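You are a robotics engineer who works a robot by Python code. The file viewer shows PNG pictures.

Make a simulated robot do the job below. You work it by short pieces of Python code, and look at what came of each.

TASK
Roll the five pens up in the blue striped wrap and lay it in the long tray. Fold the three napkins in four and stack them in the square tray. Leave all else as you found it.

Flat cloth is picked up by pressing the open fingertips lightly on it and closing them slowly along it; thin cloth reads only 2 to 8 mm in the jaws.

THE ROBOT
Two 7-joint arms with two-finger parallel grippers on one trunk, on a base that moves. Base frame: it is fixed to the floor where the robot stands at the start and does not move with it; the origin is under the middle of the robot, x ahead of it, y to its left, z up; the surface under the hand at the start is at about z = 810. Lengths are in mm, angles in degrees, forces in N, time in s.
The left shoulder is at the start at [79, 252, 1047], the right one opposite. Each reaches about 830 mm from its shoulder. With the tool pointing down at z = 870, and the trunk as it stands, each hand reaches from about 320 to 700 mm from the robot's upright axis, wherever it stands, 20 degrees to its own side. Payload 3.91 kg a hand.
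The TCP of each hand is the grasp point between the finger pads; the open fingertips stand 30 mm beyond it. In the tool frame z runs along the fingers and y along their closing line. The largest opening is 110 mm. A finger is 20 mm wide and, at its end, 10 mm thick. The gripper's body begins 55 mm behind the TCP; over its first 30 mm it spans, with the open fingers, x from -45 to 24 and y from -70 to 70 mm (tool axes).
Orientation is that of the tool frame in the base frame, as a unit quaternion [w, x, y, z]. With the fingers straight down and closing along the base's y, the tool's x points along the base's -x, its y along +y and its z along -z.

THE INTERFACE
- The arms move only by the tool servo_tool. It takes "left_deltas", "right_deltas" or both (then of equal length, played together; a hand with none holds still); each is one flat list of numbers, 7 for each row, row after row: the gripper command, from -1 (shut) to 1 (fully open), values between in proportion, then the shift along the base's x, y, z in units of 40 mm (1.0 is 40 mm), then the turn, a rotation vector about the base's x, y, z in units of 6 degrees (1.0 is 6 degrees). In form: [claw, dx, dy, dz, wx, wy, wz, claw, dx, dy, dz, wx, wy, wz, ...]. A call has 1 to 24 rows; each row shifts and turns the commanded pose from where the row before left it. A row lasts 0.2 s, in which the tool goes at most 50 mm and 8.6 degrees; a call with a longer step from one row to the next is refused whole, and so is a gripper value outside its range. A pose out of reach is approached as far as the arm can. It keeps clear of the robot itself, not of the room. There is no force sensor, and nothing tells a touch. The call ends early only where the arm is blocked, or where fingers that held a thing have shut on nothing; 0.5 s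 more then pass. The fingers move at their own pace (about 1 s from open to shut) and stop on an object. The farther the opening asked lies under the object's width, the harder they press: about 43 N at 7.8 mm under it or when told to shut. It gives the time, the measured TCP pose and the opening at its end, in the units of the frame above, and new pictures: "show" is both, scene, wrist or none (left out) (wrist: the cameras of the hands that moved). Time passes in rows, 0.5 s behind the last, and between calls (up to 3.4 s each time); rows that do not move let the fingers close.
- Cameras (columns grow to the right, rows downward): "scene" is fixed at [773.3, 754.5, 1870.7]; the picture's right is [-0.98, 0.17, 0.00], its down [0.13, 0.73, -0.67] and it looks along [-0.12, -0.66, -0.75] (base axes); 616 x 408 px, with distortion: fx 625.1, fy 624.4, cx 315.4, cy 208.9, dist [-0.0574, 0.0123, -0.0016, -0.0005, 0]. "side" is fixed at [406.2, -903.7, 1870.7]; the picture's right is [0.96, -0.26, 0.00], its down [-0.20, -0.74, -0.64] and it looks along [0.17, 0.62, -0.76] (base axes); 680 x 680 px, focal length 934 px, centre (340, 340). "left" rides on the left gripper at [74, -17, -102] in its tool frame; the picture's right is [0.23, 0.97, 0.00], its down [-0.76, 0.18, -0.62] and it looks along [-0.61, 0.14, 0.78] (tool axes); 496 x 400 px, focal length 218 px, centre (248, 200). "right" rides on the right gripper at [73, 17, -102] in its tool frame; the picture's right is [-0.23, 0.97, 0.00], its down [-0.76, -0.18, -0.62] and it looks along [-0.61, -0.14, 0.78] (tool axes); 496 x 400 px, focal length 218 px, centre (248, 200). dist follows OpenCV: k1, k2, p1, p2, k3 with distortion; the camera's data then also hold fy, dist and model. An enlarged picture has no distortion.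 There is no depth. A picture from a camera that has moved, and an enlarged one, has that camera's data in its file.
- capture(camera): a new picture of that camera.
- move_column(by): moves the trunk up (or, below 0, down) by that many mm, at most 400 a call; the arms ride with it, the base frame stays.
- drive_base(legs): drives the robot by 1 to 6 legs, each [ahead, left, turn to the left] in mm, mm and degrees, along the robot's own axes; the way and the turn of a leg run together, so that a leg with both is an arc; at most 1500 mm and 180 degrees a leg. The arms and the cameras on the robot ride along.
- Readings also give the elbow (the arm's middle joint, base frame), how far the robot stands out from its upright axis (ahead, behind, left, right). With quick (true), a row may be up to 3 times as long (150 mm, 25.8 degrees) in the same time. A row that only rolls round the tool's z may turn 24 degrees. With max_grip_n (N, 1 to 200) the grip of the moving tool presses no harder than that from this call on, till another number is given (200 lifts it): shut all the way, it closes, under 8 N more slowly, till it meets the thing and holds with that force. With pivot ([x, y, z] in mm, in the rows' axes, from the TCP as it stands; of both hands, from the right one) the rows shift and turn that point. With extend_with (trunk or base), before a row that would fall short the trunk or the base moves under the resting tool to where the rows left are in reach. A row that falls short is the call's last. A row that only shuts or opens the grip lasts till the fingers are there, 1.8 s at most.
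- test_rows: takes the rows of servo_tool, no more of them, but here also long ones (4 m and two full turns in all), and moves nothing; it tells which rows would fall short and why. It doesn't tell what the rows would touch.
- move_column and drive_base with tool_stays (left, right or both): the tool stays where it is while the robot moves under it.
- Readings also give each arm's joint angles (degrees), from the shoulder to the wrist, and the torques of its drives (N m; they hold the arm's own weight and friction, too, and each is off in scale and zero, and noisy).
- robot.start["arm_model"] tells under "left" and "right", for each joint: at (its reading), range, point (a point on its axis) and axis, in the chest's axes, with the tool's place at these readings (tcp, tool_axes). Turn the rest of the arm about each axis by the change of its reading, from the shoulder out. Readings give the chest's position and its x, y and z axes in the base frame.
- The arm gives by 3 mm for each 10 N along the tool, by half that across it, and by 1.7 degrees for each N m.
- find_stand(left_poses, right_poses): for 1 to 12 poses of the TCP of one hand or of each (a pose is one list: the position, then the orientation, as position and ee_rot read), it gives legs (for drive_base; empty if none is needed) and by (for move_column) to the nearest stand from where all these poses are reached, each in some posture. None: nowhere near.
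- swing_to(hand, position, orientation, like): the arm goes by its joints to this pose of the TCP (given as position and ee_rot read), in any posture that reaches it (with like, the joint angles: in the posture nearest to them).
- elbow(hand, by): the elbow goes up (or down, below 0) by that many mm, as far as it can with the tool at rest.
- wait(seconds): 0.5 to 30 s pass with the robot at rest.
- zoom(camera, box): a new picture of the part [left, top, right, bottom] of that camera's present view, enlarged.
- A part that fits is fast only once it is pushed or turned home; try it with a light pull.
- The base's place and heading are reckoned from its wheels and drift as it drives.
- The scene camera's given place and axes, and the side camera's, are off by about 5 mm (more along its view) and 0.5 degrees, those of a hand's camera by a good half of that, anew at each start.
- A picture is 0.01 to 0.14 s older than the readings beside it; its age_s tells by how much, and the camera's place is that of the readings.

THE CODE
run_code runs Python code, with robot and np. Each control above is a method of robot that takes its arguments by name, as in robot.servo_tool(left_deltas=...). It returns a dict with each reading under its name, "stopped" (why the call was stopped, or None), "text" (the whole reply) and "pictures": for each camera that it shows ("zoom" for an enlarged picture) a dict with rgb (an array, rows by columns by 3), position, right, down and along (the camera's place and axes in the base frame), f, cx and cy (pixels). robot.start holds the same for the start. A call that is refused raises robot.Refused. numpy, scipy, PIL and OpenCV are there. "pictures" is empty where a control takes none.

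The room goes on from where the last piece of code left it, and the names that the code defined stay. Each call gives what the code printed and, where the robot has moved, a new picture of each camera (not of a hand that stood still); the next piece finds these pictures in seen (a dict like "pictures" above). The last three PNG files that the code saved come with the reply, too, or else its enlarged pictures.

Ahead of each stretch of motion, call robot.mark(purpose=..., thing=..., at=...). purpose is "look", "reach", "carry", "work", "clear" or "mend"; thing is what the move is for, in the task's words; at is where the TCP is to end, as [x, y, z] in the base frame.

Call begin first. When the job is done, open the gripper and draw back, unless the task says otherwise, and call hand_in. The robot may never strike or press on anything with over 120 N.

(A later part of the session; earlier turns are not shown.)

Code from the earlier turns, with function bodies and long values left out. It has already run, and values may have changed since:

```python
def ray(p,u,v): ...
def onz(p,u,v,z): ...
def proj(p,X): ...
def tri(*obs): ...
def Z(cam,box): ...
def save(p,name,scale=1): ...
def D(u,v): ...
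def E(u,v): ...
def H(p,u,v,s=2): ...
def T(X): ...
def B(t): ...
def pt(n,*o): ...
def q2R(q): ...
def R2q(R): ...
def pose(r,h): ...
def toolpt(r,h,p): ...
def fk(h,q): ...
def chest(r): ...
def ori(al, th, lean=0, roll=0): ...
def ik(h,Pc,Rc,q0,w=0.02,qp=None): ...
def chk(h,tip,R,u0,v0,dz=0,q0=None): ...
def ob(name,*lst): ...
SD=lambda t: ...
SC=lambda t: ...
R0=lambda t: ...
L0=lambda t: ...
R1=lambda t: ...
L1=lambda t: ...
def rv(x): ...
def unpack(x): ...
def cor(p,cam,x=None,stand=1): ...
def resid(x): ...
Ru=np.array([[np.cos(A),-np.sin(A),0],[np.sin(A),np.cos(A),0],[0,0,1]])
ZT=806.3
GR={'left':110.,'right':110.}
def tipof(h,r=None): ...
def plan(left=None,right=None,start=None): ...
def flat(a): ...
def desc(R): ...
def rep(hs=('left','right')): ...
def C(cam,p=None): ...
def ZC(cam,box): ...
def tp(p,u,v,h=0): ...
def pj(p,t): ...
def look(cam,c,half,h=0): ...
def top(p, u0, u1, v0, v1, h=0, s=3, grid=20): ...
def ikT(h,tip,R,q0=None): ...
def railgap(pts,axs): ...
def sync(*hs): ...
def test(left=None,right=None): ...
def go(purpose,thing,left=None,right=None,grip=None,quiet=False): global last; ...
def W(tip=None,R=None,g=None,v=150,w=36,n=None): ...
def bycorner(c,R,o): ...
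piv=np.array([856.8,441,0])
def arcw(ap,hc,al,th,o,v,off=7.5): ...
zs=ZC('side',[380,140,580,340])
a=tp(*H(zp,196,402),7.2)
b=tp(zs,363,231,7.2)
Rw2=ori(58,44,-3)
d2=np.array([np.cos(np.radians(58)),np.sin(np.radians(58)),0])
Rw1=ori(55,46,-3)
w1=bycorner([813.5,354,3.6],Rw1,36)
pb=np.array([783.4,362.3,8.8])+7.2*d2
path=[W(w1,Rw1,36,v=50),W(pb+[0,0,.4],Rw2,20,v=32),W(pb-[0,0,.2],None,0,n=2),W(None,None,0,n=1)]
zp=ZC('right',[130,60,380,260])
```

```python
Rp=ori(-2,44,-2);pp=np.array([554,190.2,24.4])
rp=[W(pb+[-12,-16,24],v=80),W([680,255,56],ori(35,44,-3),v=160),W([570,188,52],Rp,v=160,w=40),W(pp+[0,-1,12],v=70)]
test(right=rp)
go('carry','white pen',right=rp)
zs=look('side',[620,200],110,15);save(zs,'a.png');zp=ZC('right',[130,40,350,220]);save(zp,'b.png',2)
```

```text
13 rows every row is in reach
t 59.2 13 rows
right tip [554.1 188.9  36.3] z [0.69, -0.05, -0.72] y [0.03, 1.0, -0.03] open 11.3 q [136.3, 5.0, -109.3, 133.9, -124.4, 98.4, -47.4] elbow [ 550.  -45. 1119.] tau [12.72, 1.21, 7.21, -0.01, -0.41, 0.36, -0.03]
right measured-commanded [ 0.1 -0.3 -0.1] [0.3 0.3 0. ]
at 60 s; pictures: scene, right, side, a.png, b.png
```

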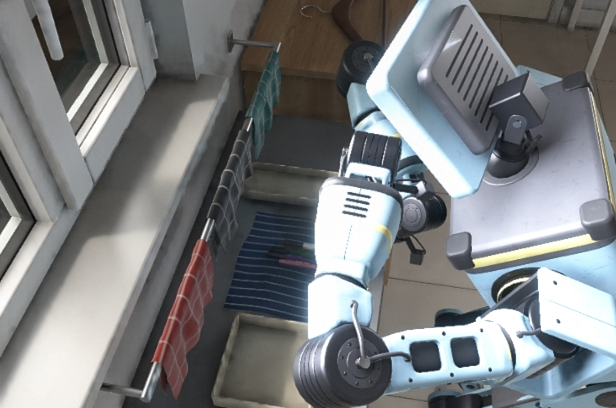

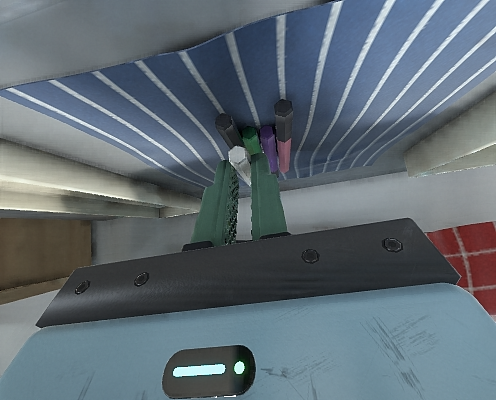

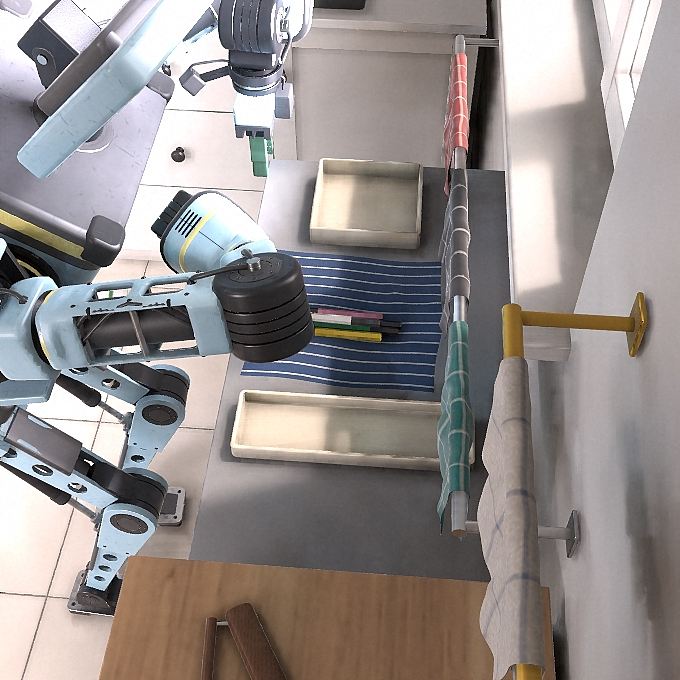

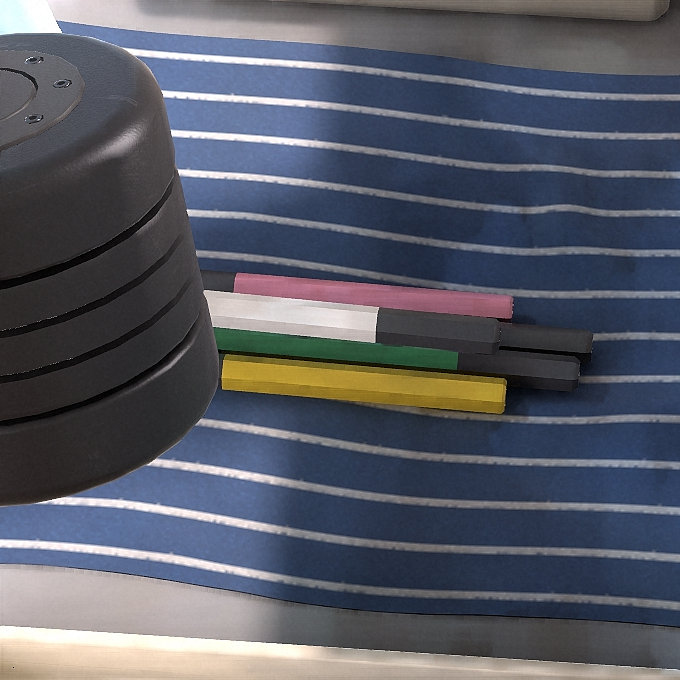

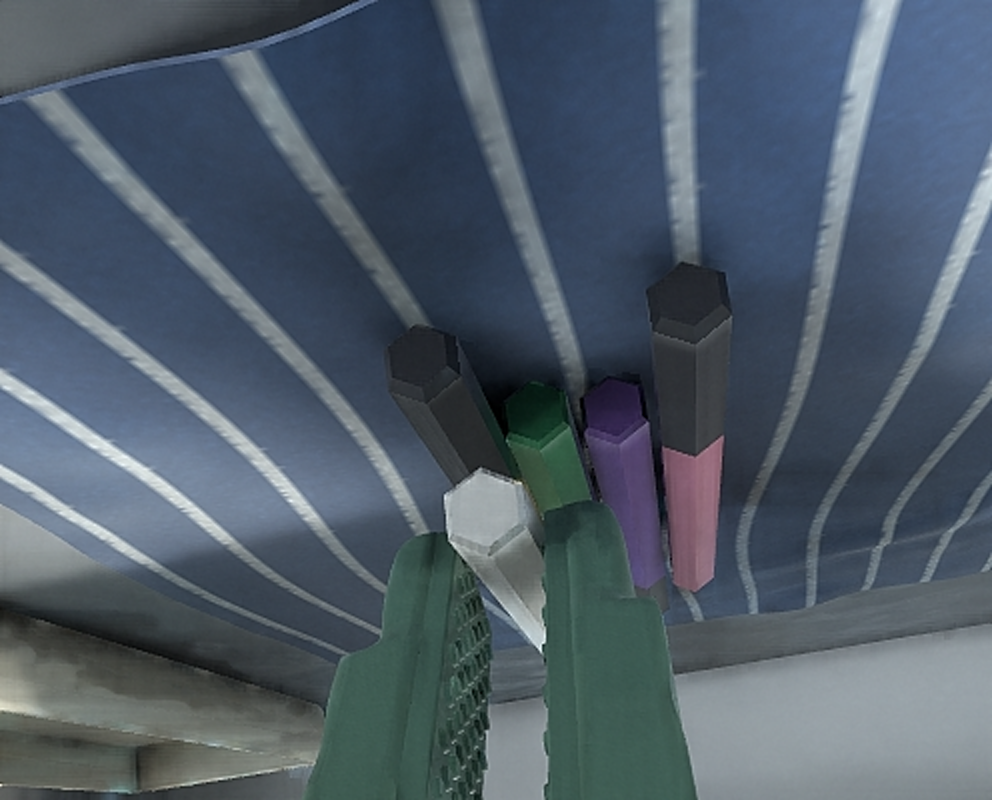

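```python
def onu(p,u,v,U):
    o,d=ray(p,u,v);o=T(o)-[0,0,ZT];d=Ru@d;return o+d*(U-o[0])/d[0]
for n,uv,U in [('yel',(423,358),534.5),('green',(538,410),558.5),('purple',(614,403),562.5),('pink',(688,295),534.5),('white',(487,508),534)]: print(n,onu(*H(zp,*uv),U),tp(*H(zp,*uv),8.3))
for n,uv,h in [('yel far',(506,396),8.3),('green far',(578,372),8.3),('purple far',(592,343),8.3),('pink far',(513,310),8.3),('white far',(499,336),34)]: print(n,tp(zs,*uv,h))
o,_=ray(zp,0,0);print(T(o)-[0,0,ZT],zp['f'])
```

```text
yel [534.5 183.8   9.9] [537.4 183.1   8.3]
green [558.5 195.7   9.6] [561.2 195.3   8.3]
purple [562.5 207.8   9.3] [564.6 207.7   8.3]
pink [534.5 220.9   9.6] [536.8 221.    8.3]
white [534.  190.3  33.4] [600.5 176.7   8.3]
yel far [673.3 179.1   8.3]
green far [697.6 191.9   8.3]
purple far [701.9 205.5   8.3]
pink far [673.6 218.7   8.3]
white far [669.9 184.   34. ]
[411.3 215.3  79.8] 484.4
at 60 s; pictures: none, as the robot has not moved
```

```python
Rp=ori(-0.7,44,-1);pp=np.array([578,200.9,24.1])
go('carry','white pen',right=[W(pp+[0,0,7],Rp,v=60),W(pp,v=20)])
zp=ZC('right',[130,40,350,220]);save(zp,'b.png',2)
```

```text
t 61.0 5 rows
right tip [578.2 200.2  23.6] z [0.69, -0.02, -0.72] y [0.02, 1.0, -0.01] open 11.3 q [135.1, 5.6, -111.4, 129.7, -128.3, 94.2, -50.8] elbow [ 552.  -49. 1111.] tau [12.99, 0.41, 7.44, -0.05, -0.51, 0.46, 0.03]
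right measured-commanded [ 0.2 -0.7 -0.5] [ 0.2  0.2 -0.3]
at 61 s; pictures: scene, right, side, b.png
```

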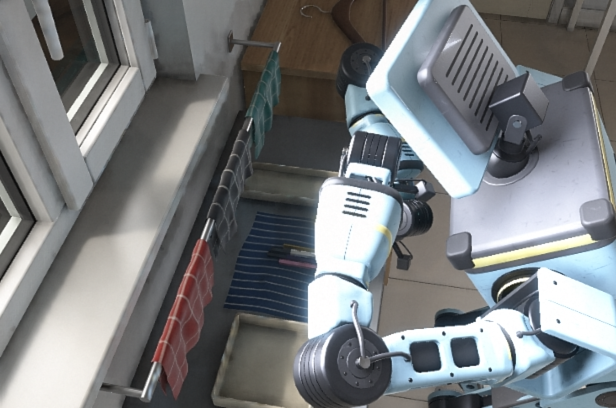

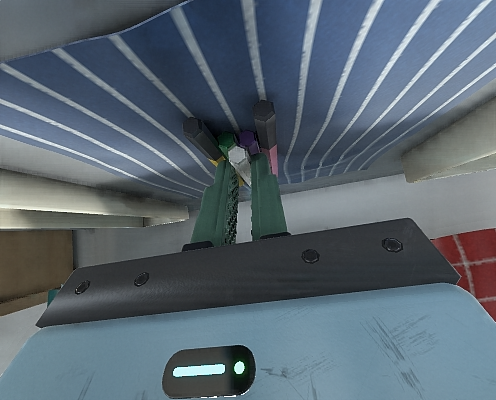

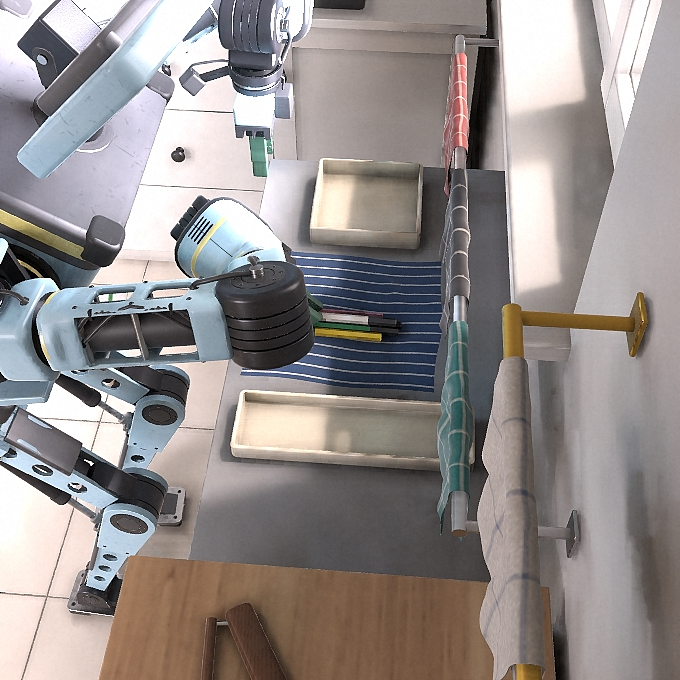

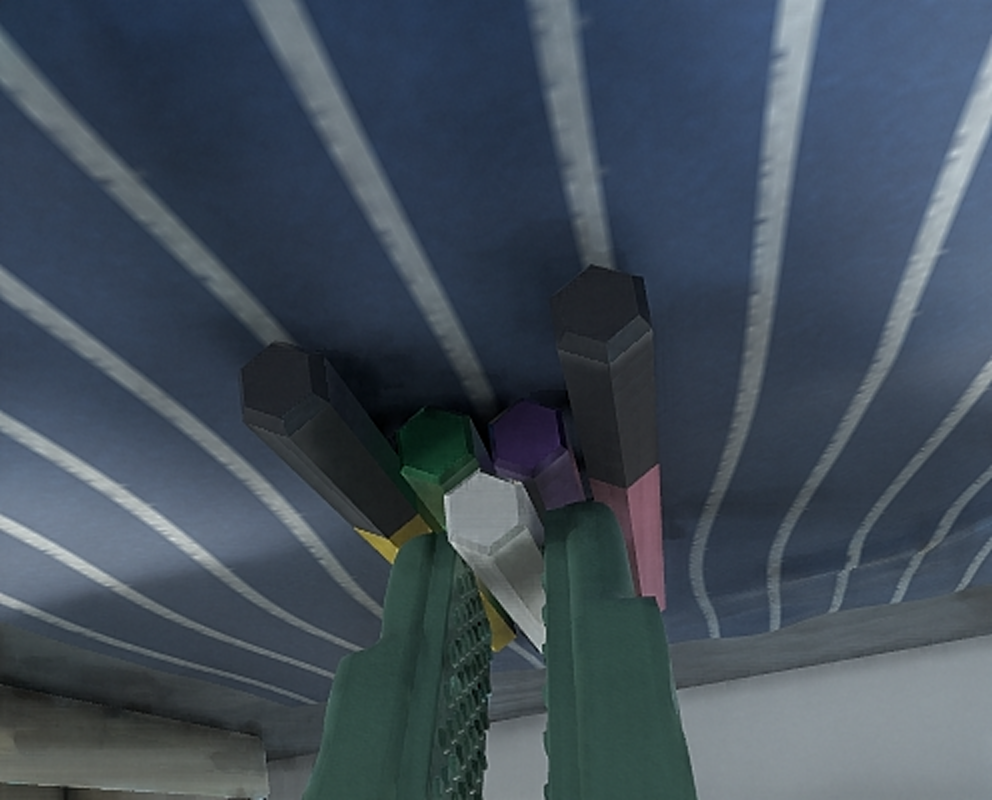

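```python
go('clear','white pen',right=[W(None,None,17,n=2),W(pp+[-4,0,16],None,18,v=60),W([545,150,62],ori(0,22),36,v=130)])
zs=look('side',[620,210],150,5);save(top(zs,460,780,50,370,h=2,s=2.6),'a.png');save(ZC('right',[150,40,420,260]),'b.png',2)
```

```text
t 62.9 7 rows
right tip [544.9 149.9  61.8] z [0.37, -0.0, -0.93] y [0.0, 1.0, 0.0] open 36.5 q [137.9, 22.9, -98.8, 133.3, -102.2, 86.0, -68.5] elbow [ 532. -146. 1129.] tau [13.25, 0.88, 7.66, -1.07, -0.2, 0.17, -0.04]
right measured-commanded [-0.1 -0.1 -0.2] [ 0.1  0.4 -0.2]
at 63 s; pictures: scene, right, side, a.png, b.png
```

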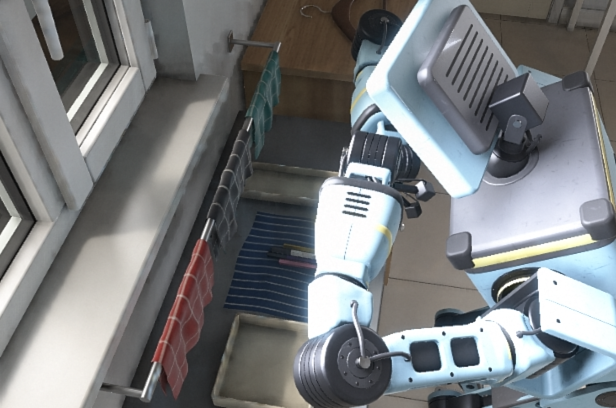

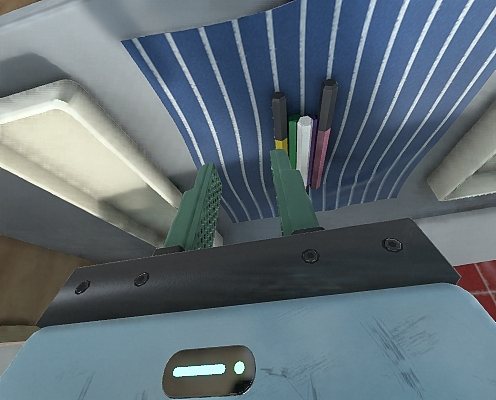

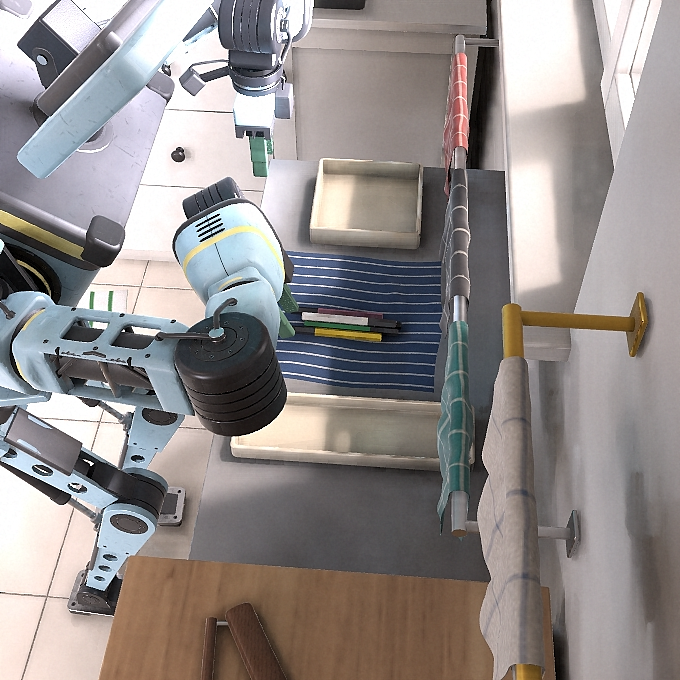

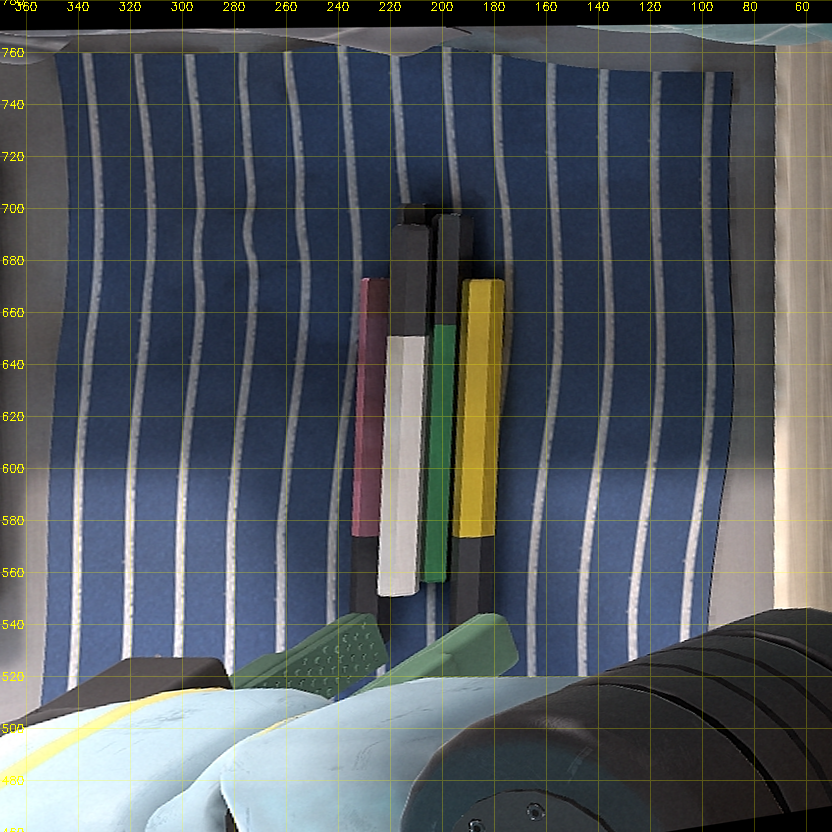

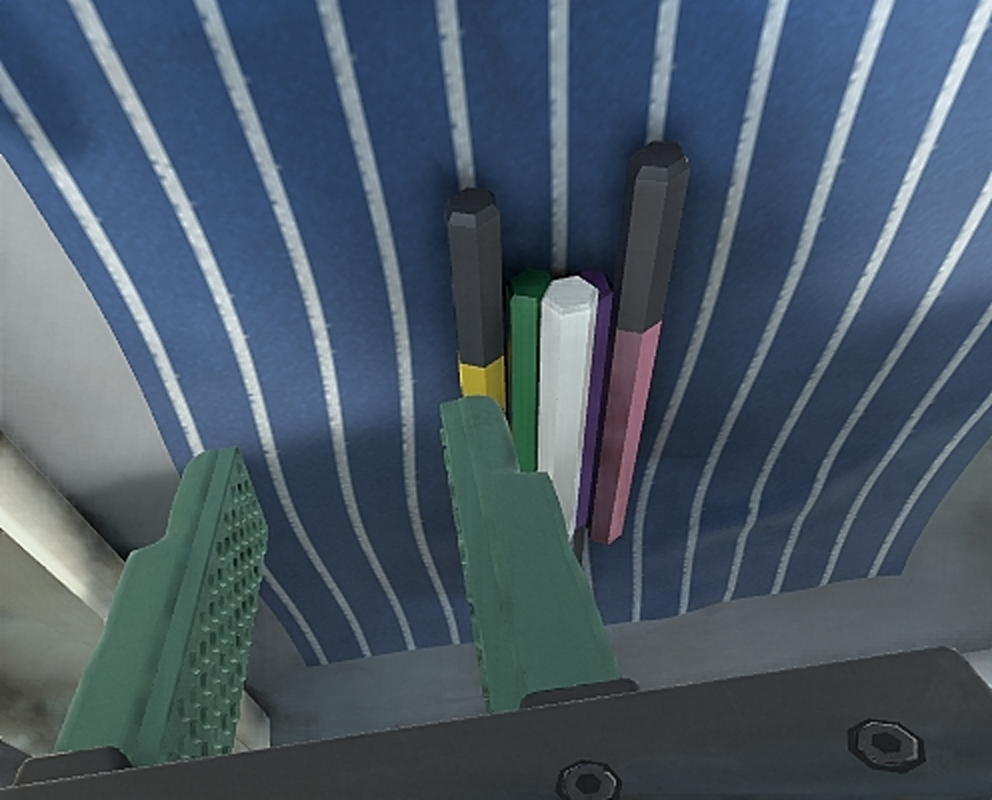

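```python
_plan=plan
def plan(left=None,right=None,start=None):
    o,tr=_plan(left,right,start)
    for h,a in o.items():
        g=(a[:,0]+1)*55;q=g.copy();prev=GR[h]
        for i in range(len(g)):
            if g[i]<3.2 and g[i]<prev and g[i:].min()<.01 : q[i]=0
            elif abs(g[i]-prev)<3.2 and not(i==len(g)-1 and g[i]>12): q[i]=prev
            prev=q[i]
        a[:,0]=np.clip(q/55-1,-1,1)
    return o,tr
V0=ori(0,0)
eN,eF=97.0,87.5;oP=30
pN=np.array([520,eN-1+oP/2,0]);pF=np.array([690,eF-1+oP/2,0])
Lp=[W([505,250,150],V0,34,v=170),W(pN+[0,30,50],V0,oP,v=170),W(pN+[0,0,14],V0,oP,v=120)]
Rp_=[W([630,115,60],ori(0,8),oP,v=170),W(pF+[-8,0,34],V0,oP,v=170),W(pF+[0,0,14],V0,oP,v=120)]
def arcA(u,dv): return [W([u,v+dv,h],ori(0,0,ln),v=70) for v,h,ln in[(133,18,0),(150,36,-5),(176,46,-15),(200,41,-28),(213,35,-35)]]
test(left=Lp,right=Rp_)
test(left=Lp+[W(pN)]+arcA(520,0),right=Rp_+[W(pF)]+arcA(690,-3))
for h,t,R in[('left',pN,V0),('right',pF,V0),('left',[520,213,35],ori(0,0,-35)),('right',[690,210,35],ori(0,0,-35)),('right',[690,333,0],V0),('left',[520,338,0],V0),('right',[690,160,15],ori(0,0,30)),('left',[520,160,15],ori(0,0,30))]:
    q,e,pts,axs=ikT(h,t,R);print(h,t,q.round(),round(e,1),round(railgap(pts,axs)),pts[3].round(),pts[5].round())
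```

```text
10 rows every row is in reach
20 rows right hand would fall short: row 20 (row 20: the arm would meet the robot's body; short by 10.0 mm and 4.0 degrees; no clear posture reaches the last pose from here; it does with the base 100.0 mm ahead and 0.0 to the left; it does with the tool turned by [14.0, -5.0, 0.0] degrees about the base axes; with extend_with the robot looks for a place from which the rows are in reach)
left [520. 111.   0.] [126.  -3. -97. 100.  92. -82. 102.] 0.0 191 [554. 415. 262.] [520. 111. 220.]
right [690.  101.5   0. ] [ 125.   26.  -98.   92.  -88.   83. -115.] 0.0 16 [ 536. -163.  255.] [690. 102. 220.]
left [520, 213, 35] [112.  39. -84. 131.  82. -60.  91.] 0.0 198 [496. 646. 194.] [520. 339. 215.]
right [690, 210, 35] [ 131.  -17. -113.   51.  -83.  108. -117.] 0.1 16 [533.  78. 278.] [690. 336. 215.]
right [690, 333, 0] [ 122.  -14.  -94.   53.  -89.   87. -114.] 0.0 17 [540.  64. 237.] [690. 333. 220.]
left [520, 338, 0] [125.  39. -97. 131.  87. -85.  92.] 0.0 197 [501. 645. 250.] [520. 338. 220.]
right [690, 160, 15] [ 114.   34.  -84.   95.  -82.   65. -122.] 0.0 14 [ 514. -204.  202.] [690.  50. 206.]
left [520, 160, 15] [ 134.  -15. -107.   87.  107. -101.   98.] 0.0 193 [532. 344. 299.] [520.  50. 206.]
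at 63 s; pictures: scene, side
```

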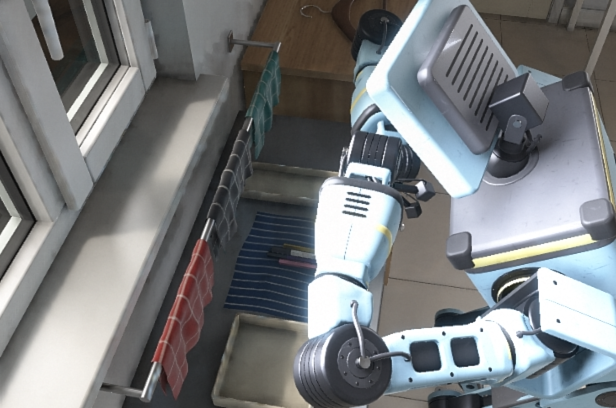

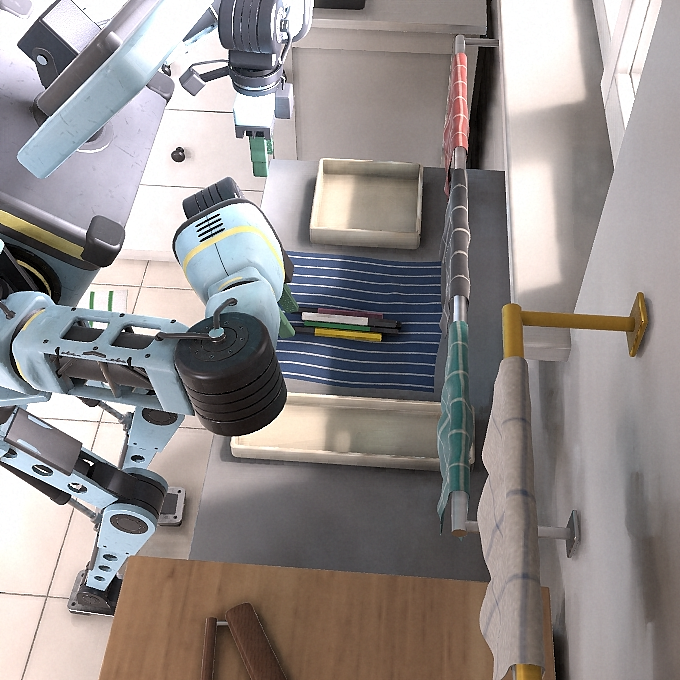

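```python
def arcA(u,dv): return [W([u,v+dv,h],ori(0,0,ln),v=70) for v,h,ln in[(133,18,0),(150,36,-4),(176,46,-12),(200,41,-21),(213,34,-26)]]
test(left=Lp+[W(pN)]+arcA(520,0),right=Rp_+[W(pF)]+arcA(690,-3))
go('reach','blue striped wrap',left=Lp,right=Rp_)
a=ZC('left',[130,60,380,260]);b=ZC('right',[130,60,380,260]);save(np.hstack([a['rgb'],b['rgb']]),'a.png',1.5)
save(np.hstack([top(C('left'),460,600,40,240,h=1.5,s=3),top(C('right'),630,770,40,240,h=1.5,s=3)]),'b.png')
```

```text
20 rows every row is in reach
t 65.5 10 rows
left tip [520.1 110.9  13.4] z [0.0, 0.0, -1.0] y [0.0, 1.0, 0.0] open 29.9 q [127.2, -2.6, -95.9, 99.8, 93.2, -83.4, 101.7] elbow [ 554.  416. 1074.] tau [15.44, 1.25, 8.9, -0.6, -0.15, 0.14, -0.01]
right tip [689.9 101.2  14.6] z [-0.01, 0.0, -1.0] y [-0.0, 1.0, 0.0] open 29.3 q [128.0, 25.8, -99.1, 91.2, -84.9, 83.3, -115.4] elbow [ 535. -163. 1076.] tau [17.0, 0.07, 8.69, -0.82, 0.0, -0.09, 0.0]
left measured-commanded [ 0.1 -0.1 -0.6] [ 0.1 -0.1 -0.2]
right measured-commanded [-0.1 -0.3  0.6] [0.1 0.6 0.1]
at 66 s; pictures: scene, right, left, side, a.png, b.png
```

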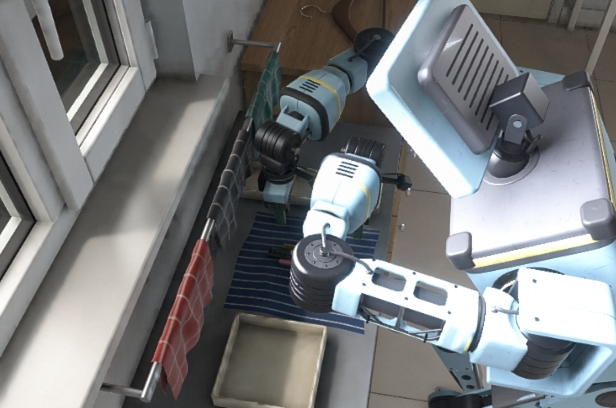

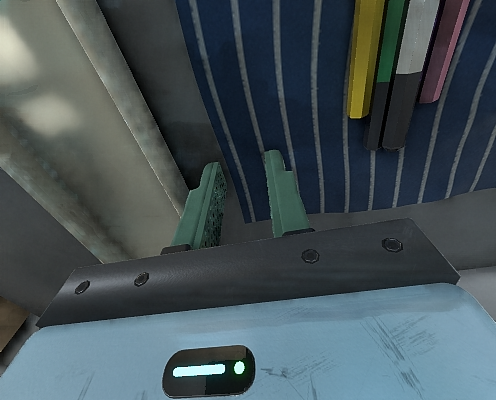

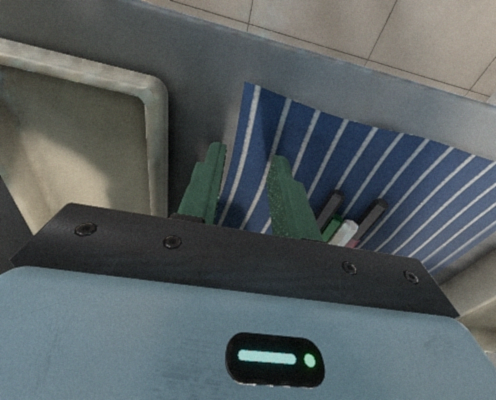

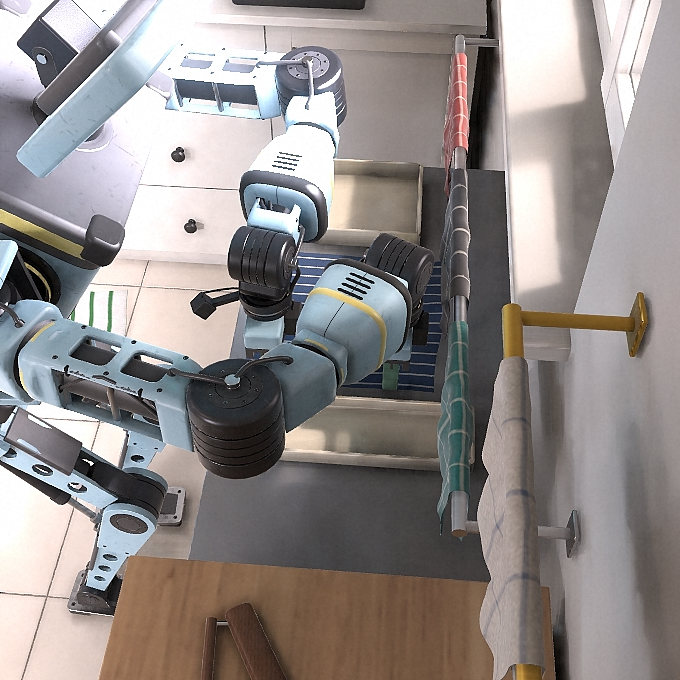

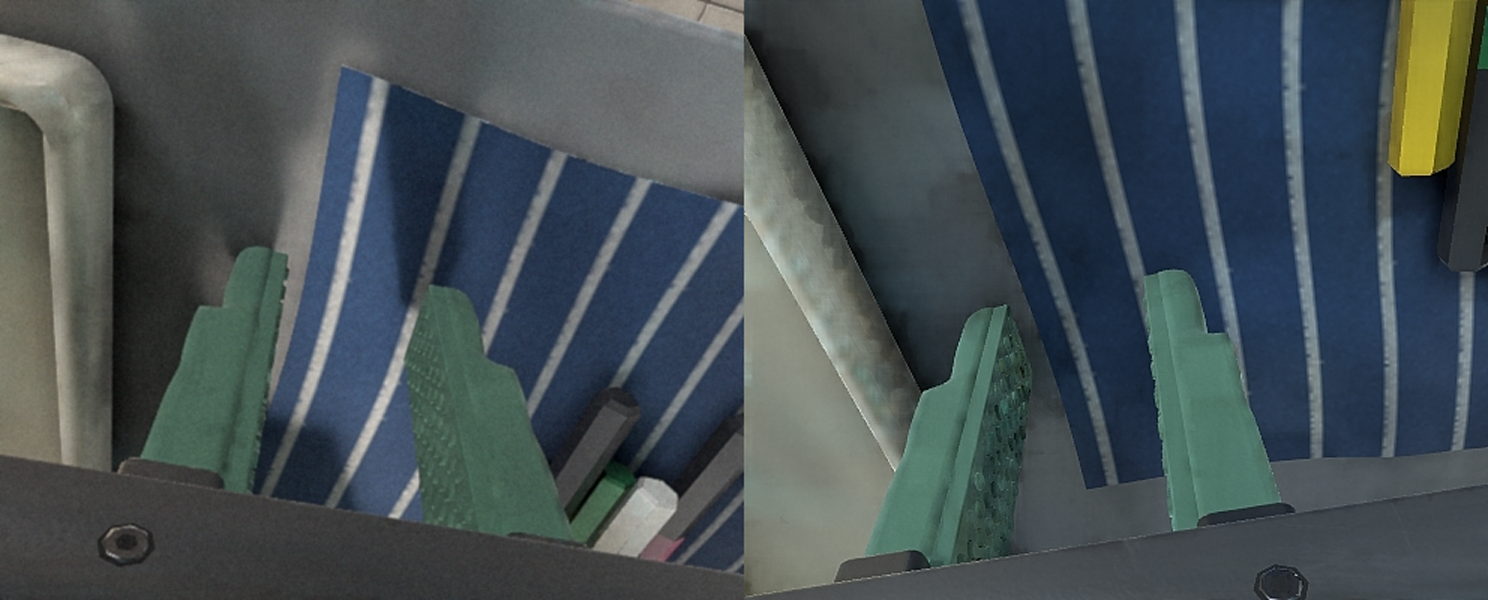

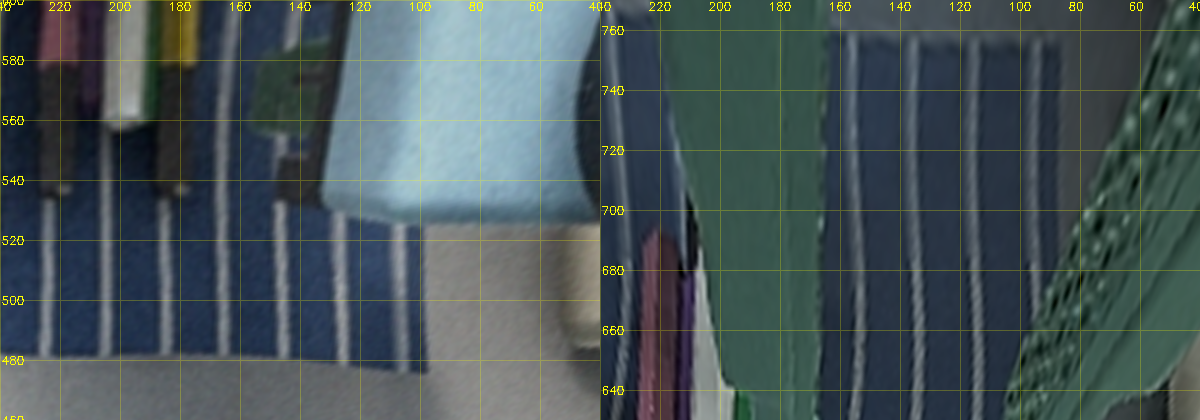

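```python
def C(cam): return cor(robot.capture(camera=cam)['pictures'][cam],cam)
for uv in [(343,66),(318,180),(298,290),(272,395)]: print('L',tp(*H(a,*uv,1.5),1.5))
for uv in [(923-744,0),(975-744,170),(1030-744,310),(1086-744,488)]: print('R',tp(*H(b,*uv,1.5),1.5))
zs=look('side',[620,100],150,2)
print('L pens',tp(*H(a,620,400,1.5),9),'expected about 535,183.5')
```

```text
L [475.9  98.4   1.5]
L [498.6  98.    1.5]
L [525.3  98.4   1.5]
L [557.9  97.1   1.5]
R [621.7  86.9   1.5]
R [653.5  85.9   1.5]
R [689.   87.7   1.5]
R [752.   86.7   1.5]
L pens [533.3 184.7   9. ] expected about 535,183.5
at 66 s; pictures: 135_zoom.png
```

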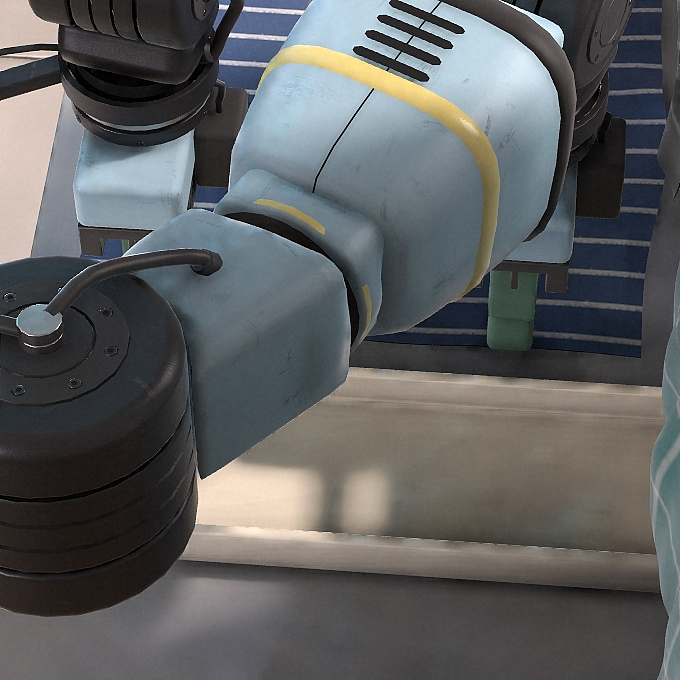

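```python
pN=np.array([520,98.3-1+oP/2,-0.8]);pF=np.array([690,87.3-1+oP/2,-0.8])
go('reach','blue striped wrap',left=[W(pN+[0,0,4],v=50),W(pN,v=20)],right=[W(pF+[0,0,4],v=50),W(pF,v=20)])
```

```text
t 66.6 3 rows
left tip [520.3 111.7   4.5] z [0.0, 0.0, -1.0] y [0.0, 1.0, 0.0] open 29.9 q [126.3, -2.6, -96.7, 99.6, 92.2, -83.0, 101.7] elbow [ 554.  415. 1069.] tau [11.77, -0.61, 4.86, -0.47, 0.01, 0.4, -0.03]
right tip [690.1 101.3   2.6] z [-0.01, 0.0, -1.0] y [0.0, 1.0, 0.0] open 29.3 q [126.7, 25.7, -99.5, 90.9, -86.0, 82.2, -115.4] elbow [ 536. -162. 1069.] tau [14.81, -0.23, 7.16, -0.23, -0.06, -0.2, 0.07]
left measured-commanded [ 0.3 -0.6  5.3] [ 0.3 -0.2 -0.2]
right measured-commanded [0.1 0.  3.4] [ 0.1  0.5 -0.1]
at 67 s; pictures: scene, right, left, side
```

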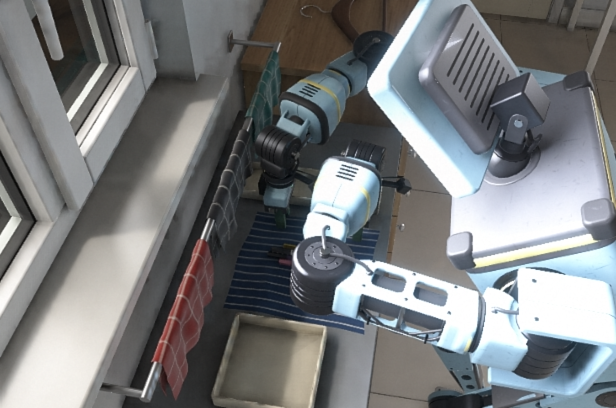

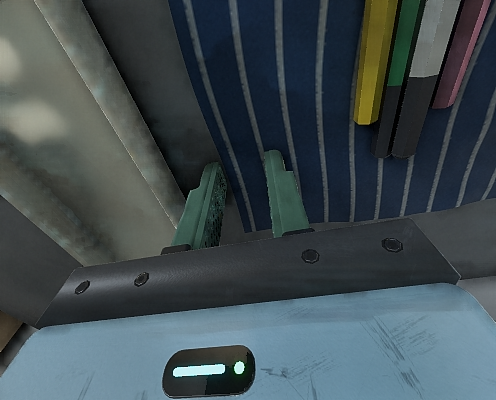

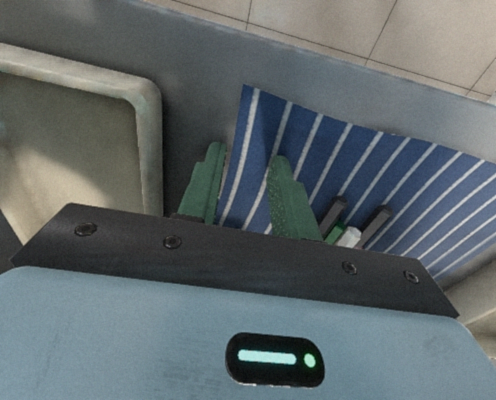

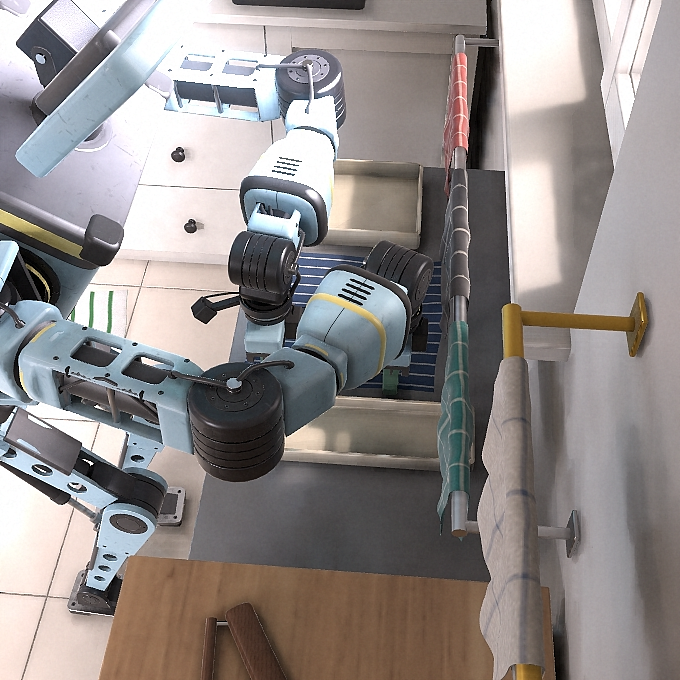

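```python
Rl=ori(0,0,2.5)
def pinch(p,h,dv,R=Rl): return [W([p[0],p[1],h],R,n=1),W([p[0],p[1]+dv,h],R,0,n=8),W(n=1)]
go('work','blue striped wrap',left=pinch(pN,1.6,12.5),right=pinch(pF,-0.3,12.5),grip=25)
a=ZC('left',[150,80,350,240]);b=ZC('right',[150,80,350,240]);save(np.hstack([a['rgb'],b['rgb']]),'a.png',1.5)
```

```text
t 69.5 10 rows
left tip [519.2 123.6   4.5] z [0.01, 0.04, -1.0] y [-0.0, 1.0, 0.04] open 1.7 q [127.5, -2.0, -97.7, 100.9, 93.3, -83.7, 102.2] elbow [ 554.  419. 1074.] tau [12.7, 0.6, 6.02, 0.14, 0.51, -0.13, -0.06]
right tip [688.2 114.9   6.7] z [-0.01, 0.05, -1.0] y [0.0, 1.0, 0.05] open 2.0 q [126.3, 25.5, -98.1, 90.9, -85.0, 81.1, -115.2] elbow [ 536. -161. 1066.] tau [12.52, 0.19, 4.86, -0.98, -0.69, -0.44, -0.06]
left measured-commanded [-0.8 -1.2  2.9] [-0.3 -0.4  0. ]
right measured-commanded [-1.8  1.1  7. ] [ 0.5  0.8 -0. ]
at 70 s; pictures: scene, right, left, side, a.png
```

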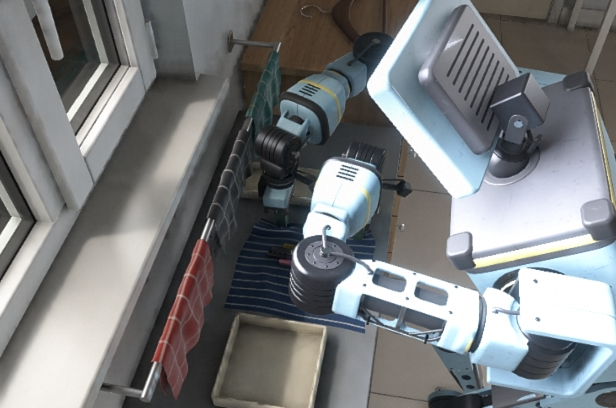

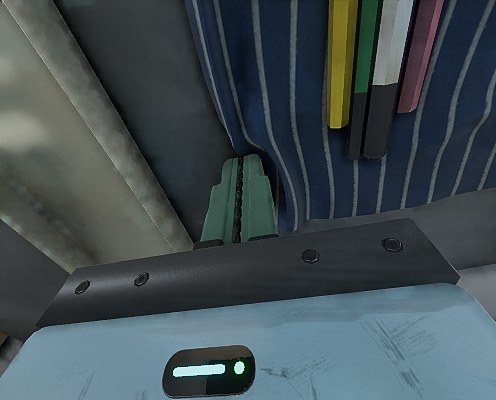

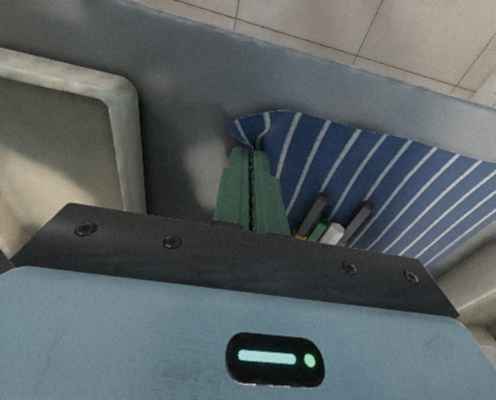

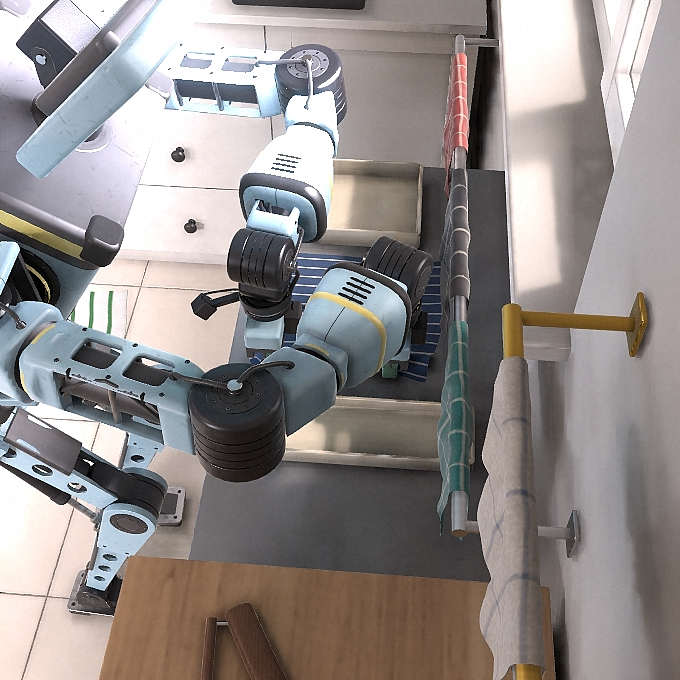

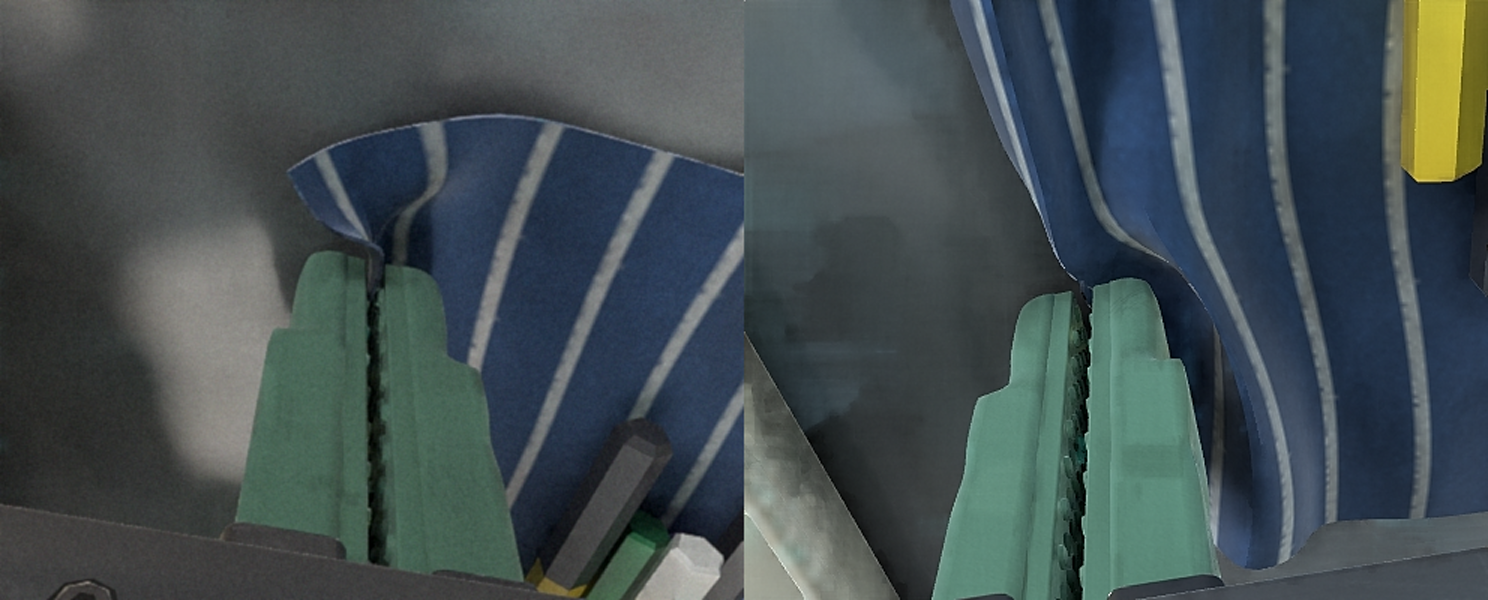

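```python
go('work','blue striped wrap',left=[W([520,124,12],V0,v=40),W([520,130,36],V0,v=60)],right=[W([690,114,12],V0,v=40),W([690,122,38],V0,v=60)])
a=ZC('left',[130,60,400,276]);b=ZC('right',[130,60,400,276]);save(np.hstack([a['rgb'],b['rgb']]),'a.png',1.5)
```

```text
t 70.8 4 rows
left tip [519.6 129.5  36.1] z [0.0, 0.0, -1.0] y [0.0, 1.0, 0.0] open 1.7 q [129.4, 0.8, -94.2, 103.5, 95.3, -84.6, 102.2] elbow [ 554.  435. 1089.] tau [15.62, 0.32, 8.25, -0.62, 0.3, 0.02, -0.07]
right tip [689.3 122.3  38.3] z [-0.01, -0.0, -1.0] y [-0.0, 1.0, -0.0] open 1.7 q [130.0, 22.7, -98.0, 89.6, -83.0, 85.1, -114.0] elbow [ 540. -146. 1088.] tau [17.47, 0.16, 8.8, -1.38, -0.22, -0.15, -0.02]
left measured-commanded [-0.4 -0.5  0.1] [ 0.  -0.2 -0.1]
right measured-commanded [-0.7  0.3  0.3] [-0.1  0.5  0.1]
at 71 s; pictures: scene, right, left, side, a.png
```

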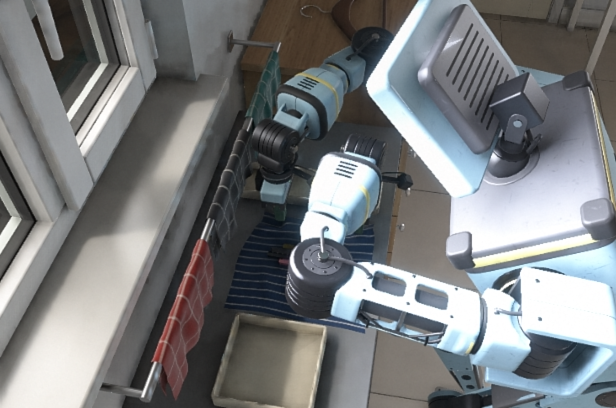

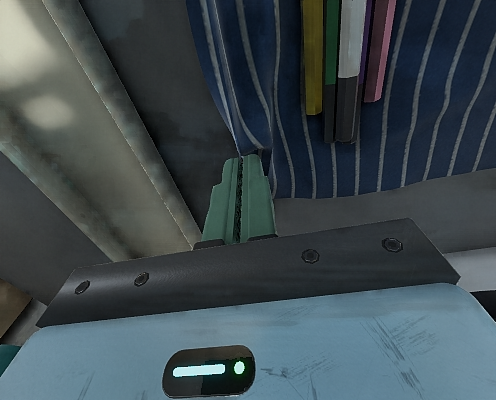

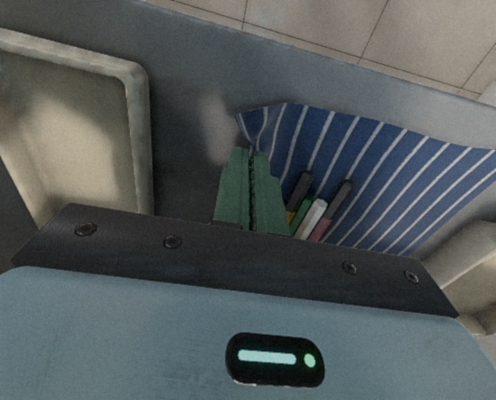

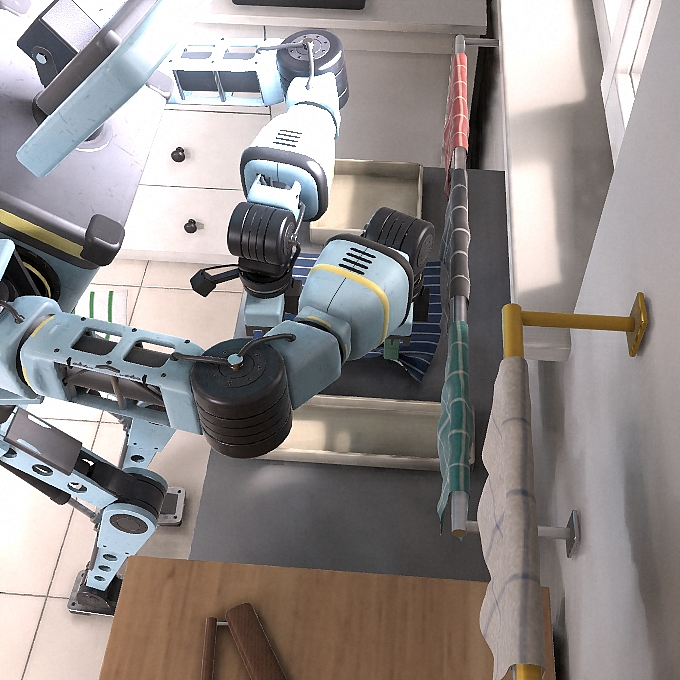

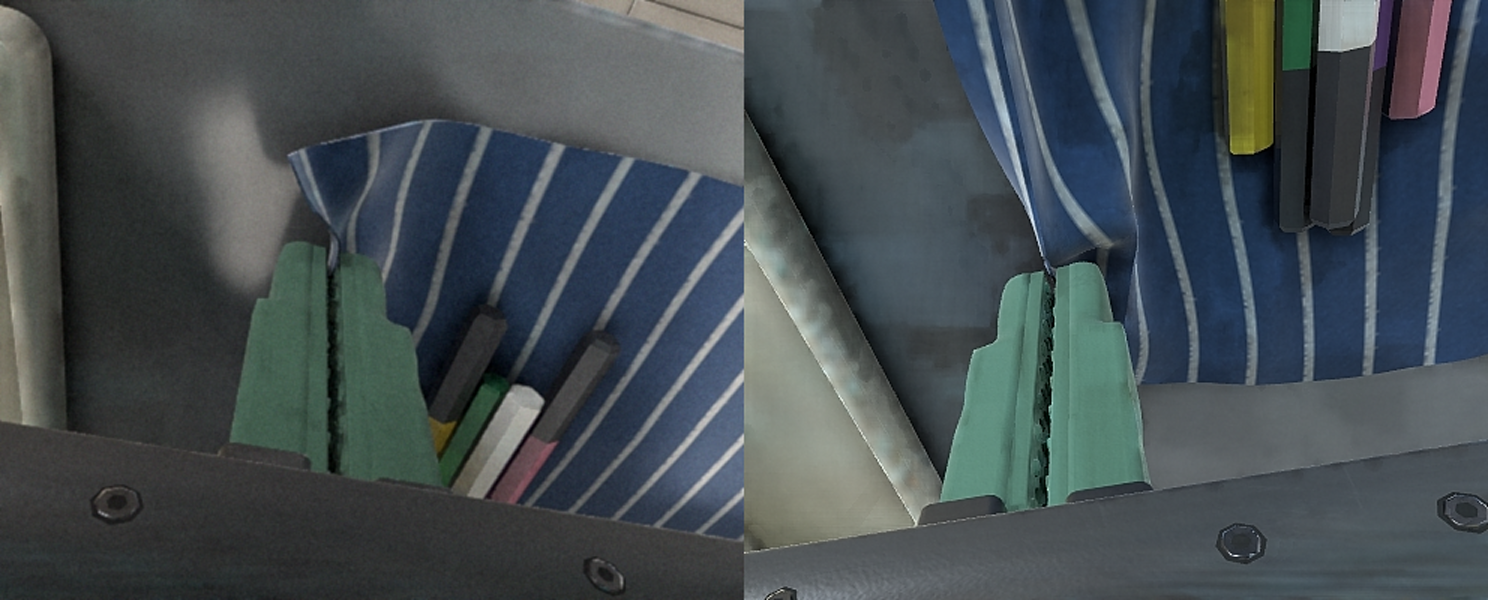

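```python
def arcs(u,pts,v=70): return [W([u,a,h],ori(0,0,ln),v=v) for a,h,ln in pts]
Lp=arcs(520,[(146,56,-3),(176,66,-10),(206,56,-18),(222,42,-22)]);Rp_=arcs(690,[(141,61,-3),(172,73,-10),(204,62,-18),(223,45,-22)])
test(left=Lp+arcs(520,[(227,25,-24)]),right=Rp_+arcs(690,[(228,25,-24)]))
go('work','blue striped wrap',left=Lp,right=Rp_)
a=ZC('left',[100,40,400,280]);b=ZC('right',[100,40,400,280]);save(np.hstack([a['rgb'],b['rgb']]),'a.png',1.5);save(look('side',[620,200],150,10),'b.png')
```

```text
12 rows every row is in reach
t 73.3 10 rows
left tip [519.5 222.2  42.7] z [0.0, -0.37, -0.93] y [-0.0, 0.93, -0.37] open 1.7 q [121.0, 32.5, -88.1, 128.3, 86.8, -69.8, 96.4] elbow [ 519.  613. 1044.] tau [14.41, -0.55, 7.63, -0.05, 0.08, 0.31, 0.06]
right tip [689.7 223.2  45.9] z [-0.01, -0.37, -0.93] y [0.01, 0.93, -0.37] open 1.7 q [131.5, -8.9, -103.8, 60.2, -83.0, 101.6, -112.9] elbow [ 545.   36. 1095.] tau [17.66, 1.97, 6.95, -1.75, -0.23, 0.17, 0.05]
left measured-commanded [-0.5  0.2  0.7] [ 0.  -0.2  0.3]
right measured-commanded [-0.3  0.2  0.9] [ 0.2  0.2 -0.5]
at 74 s; pictures: scene, right, left, side, a.png, b.png
```

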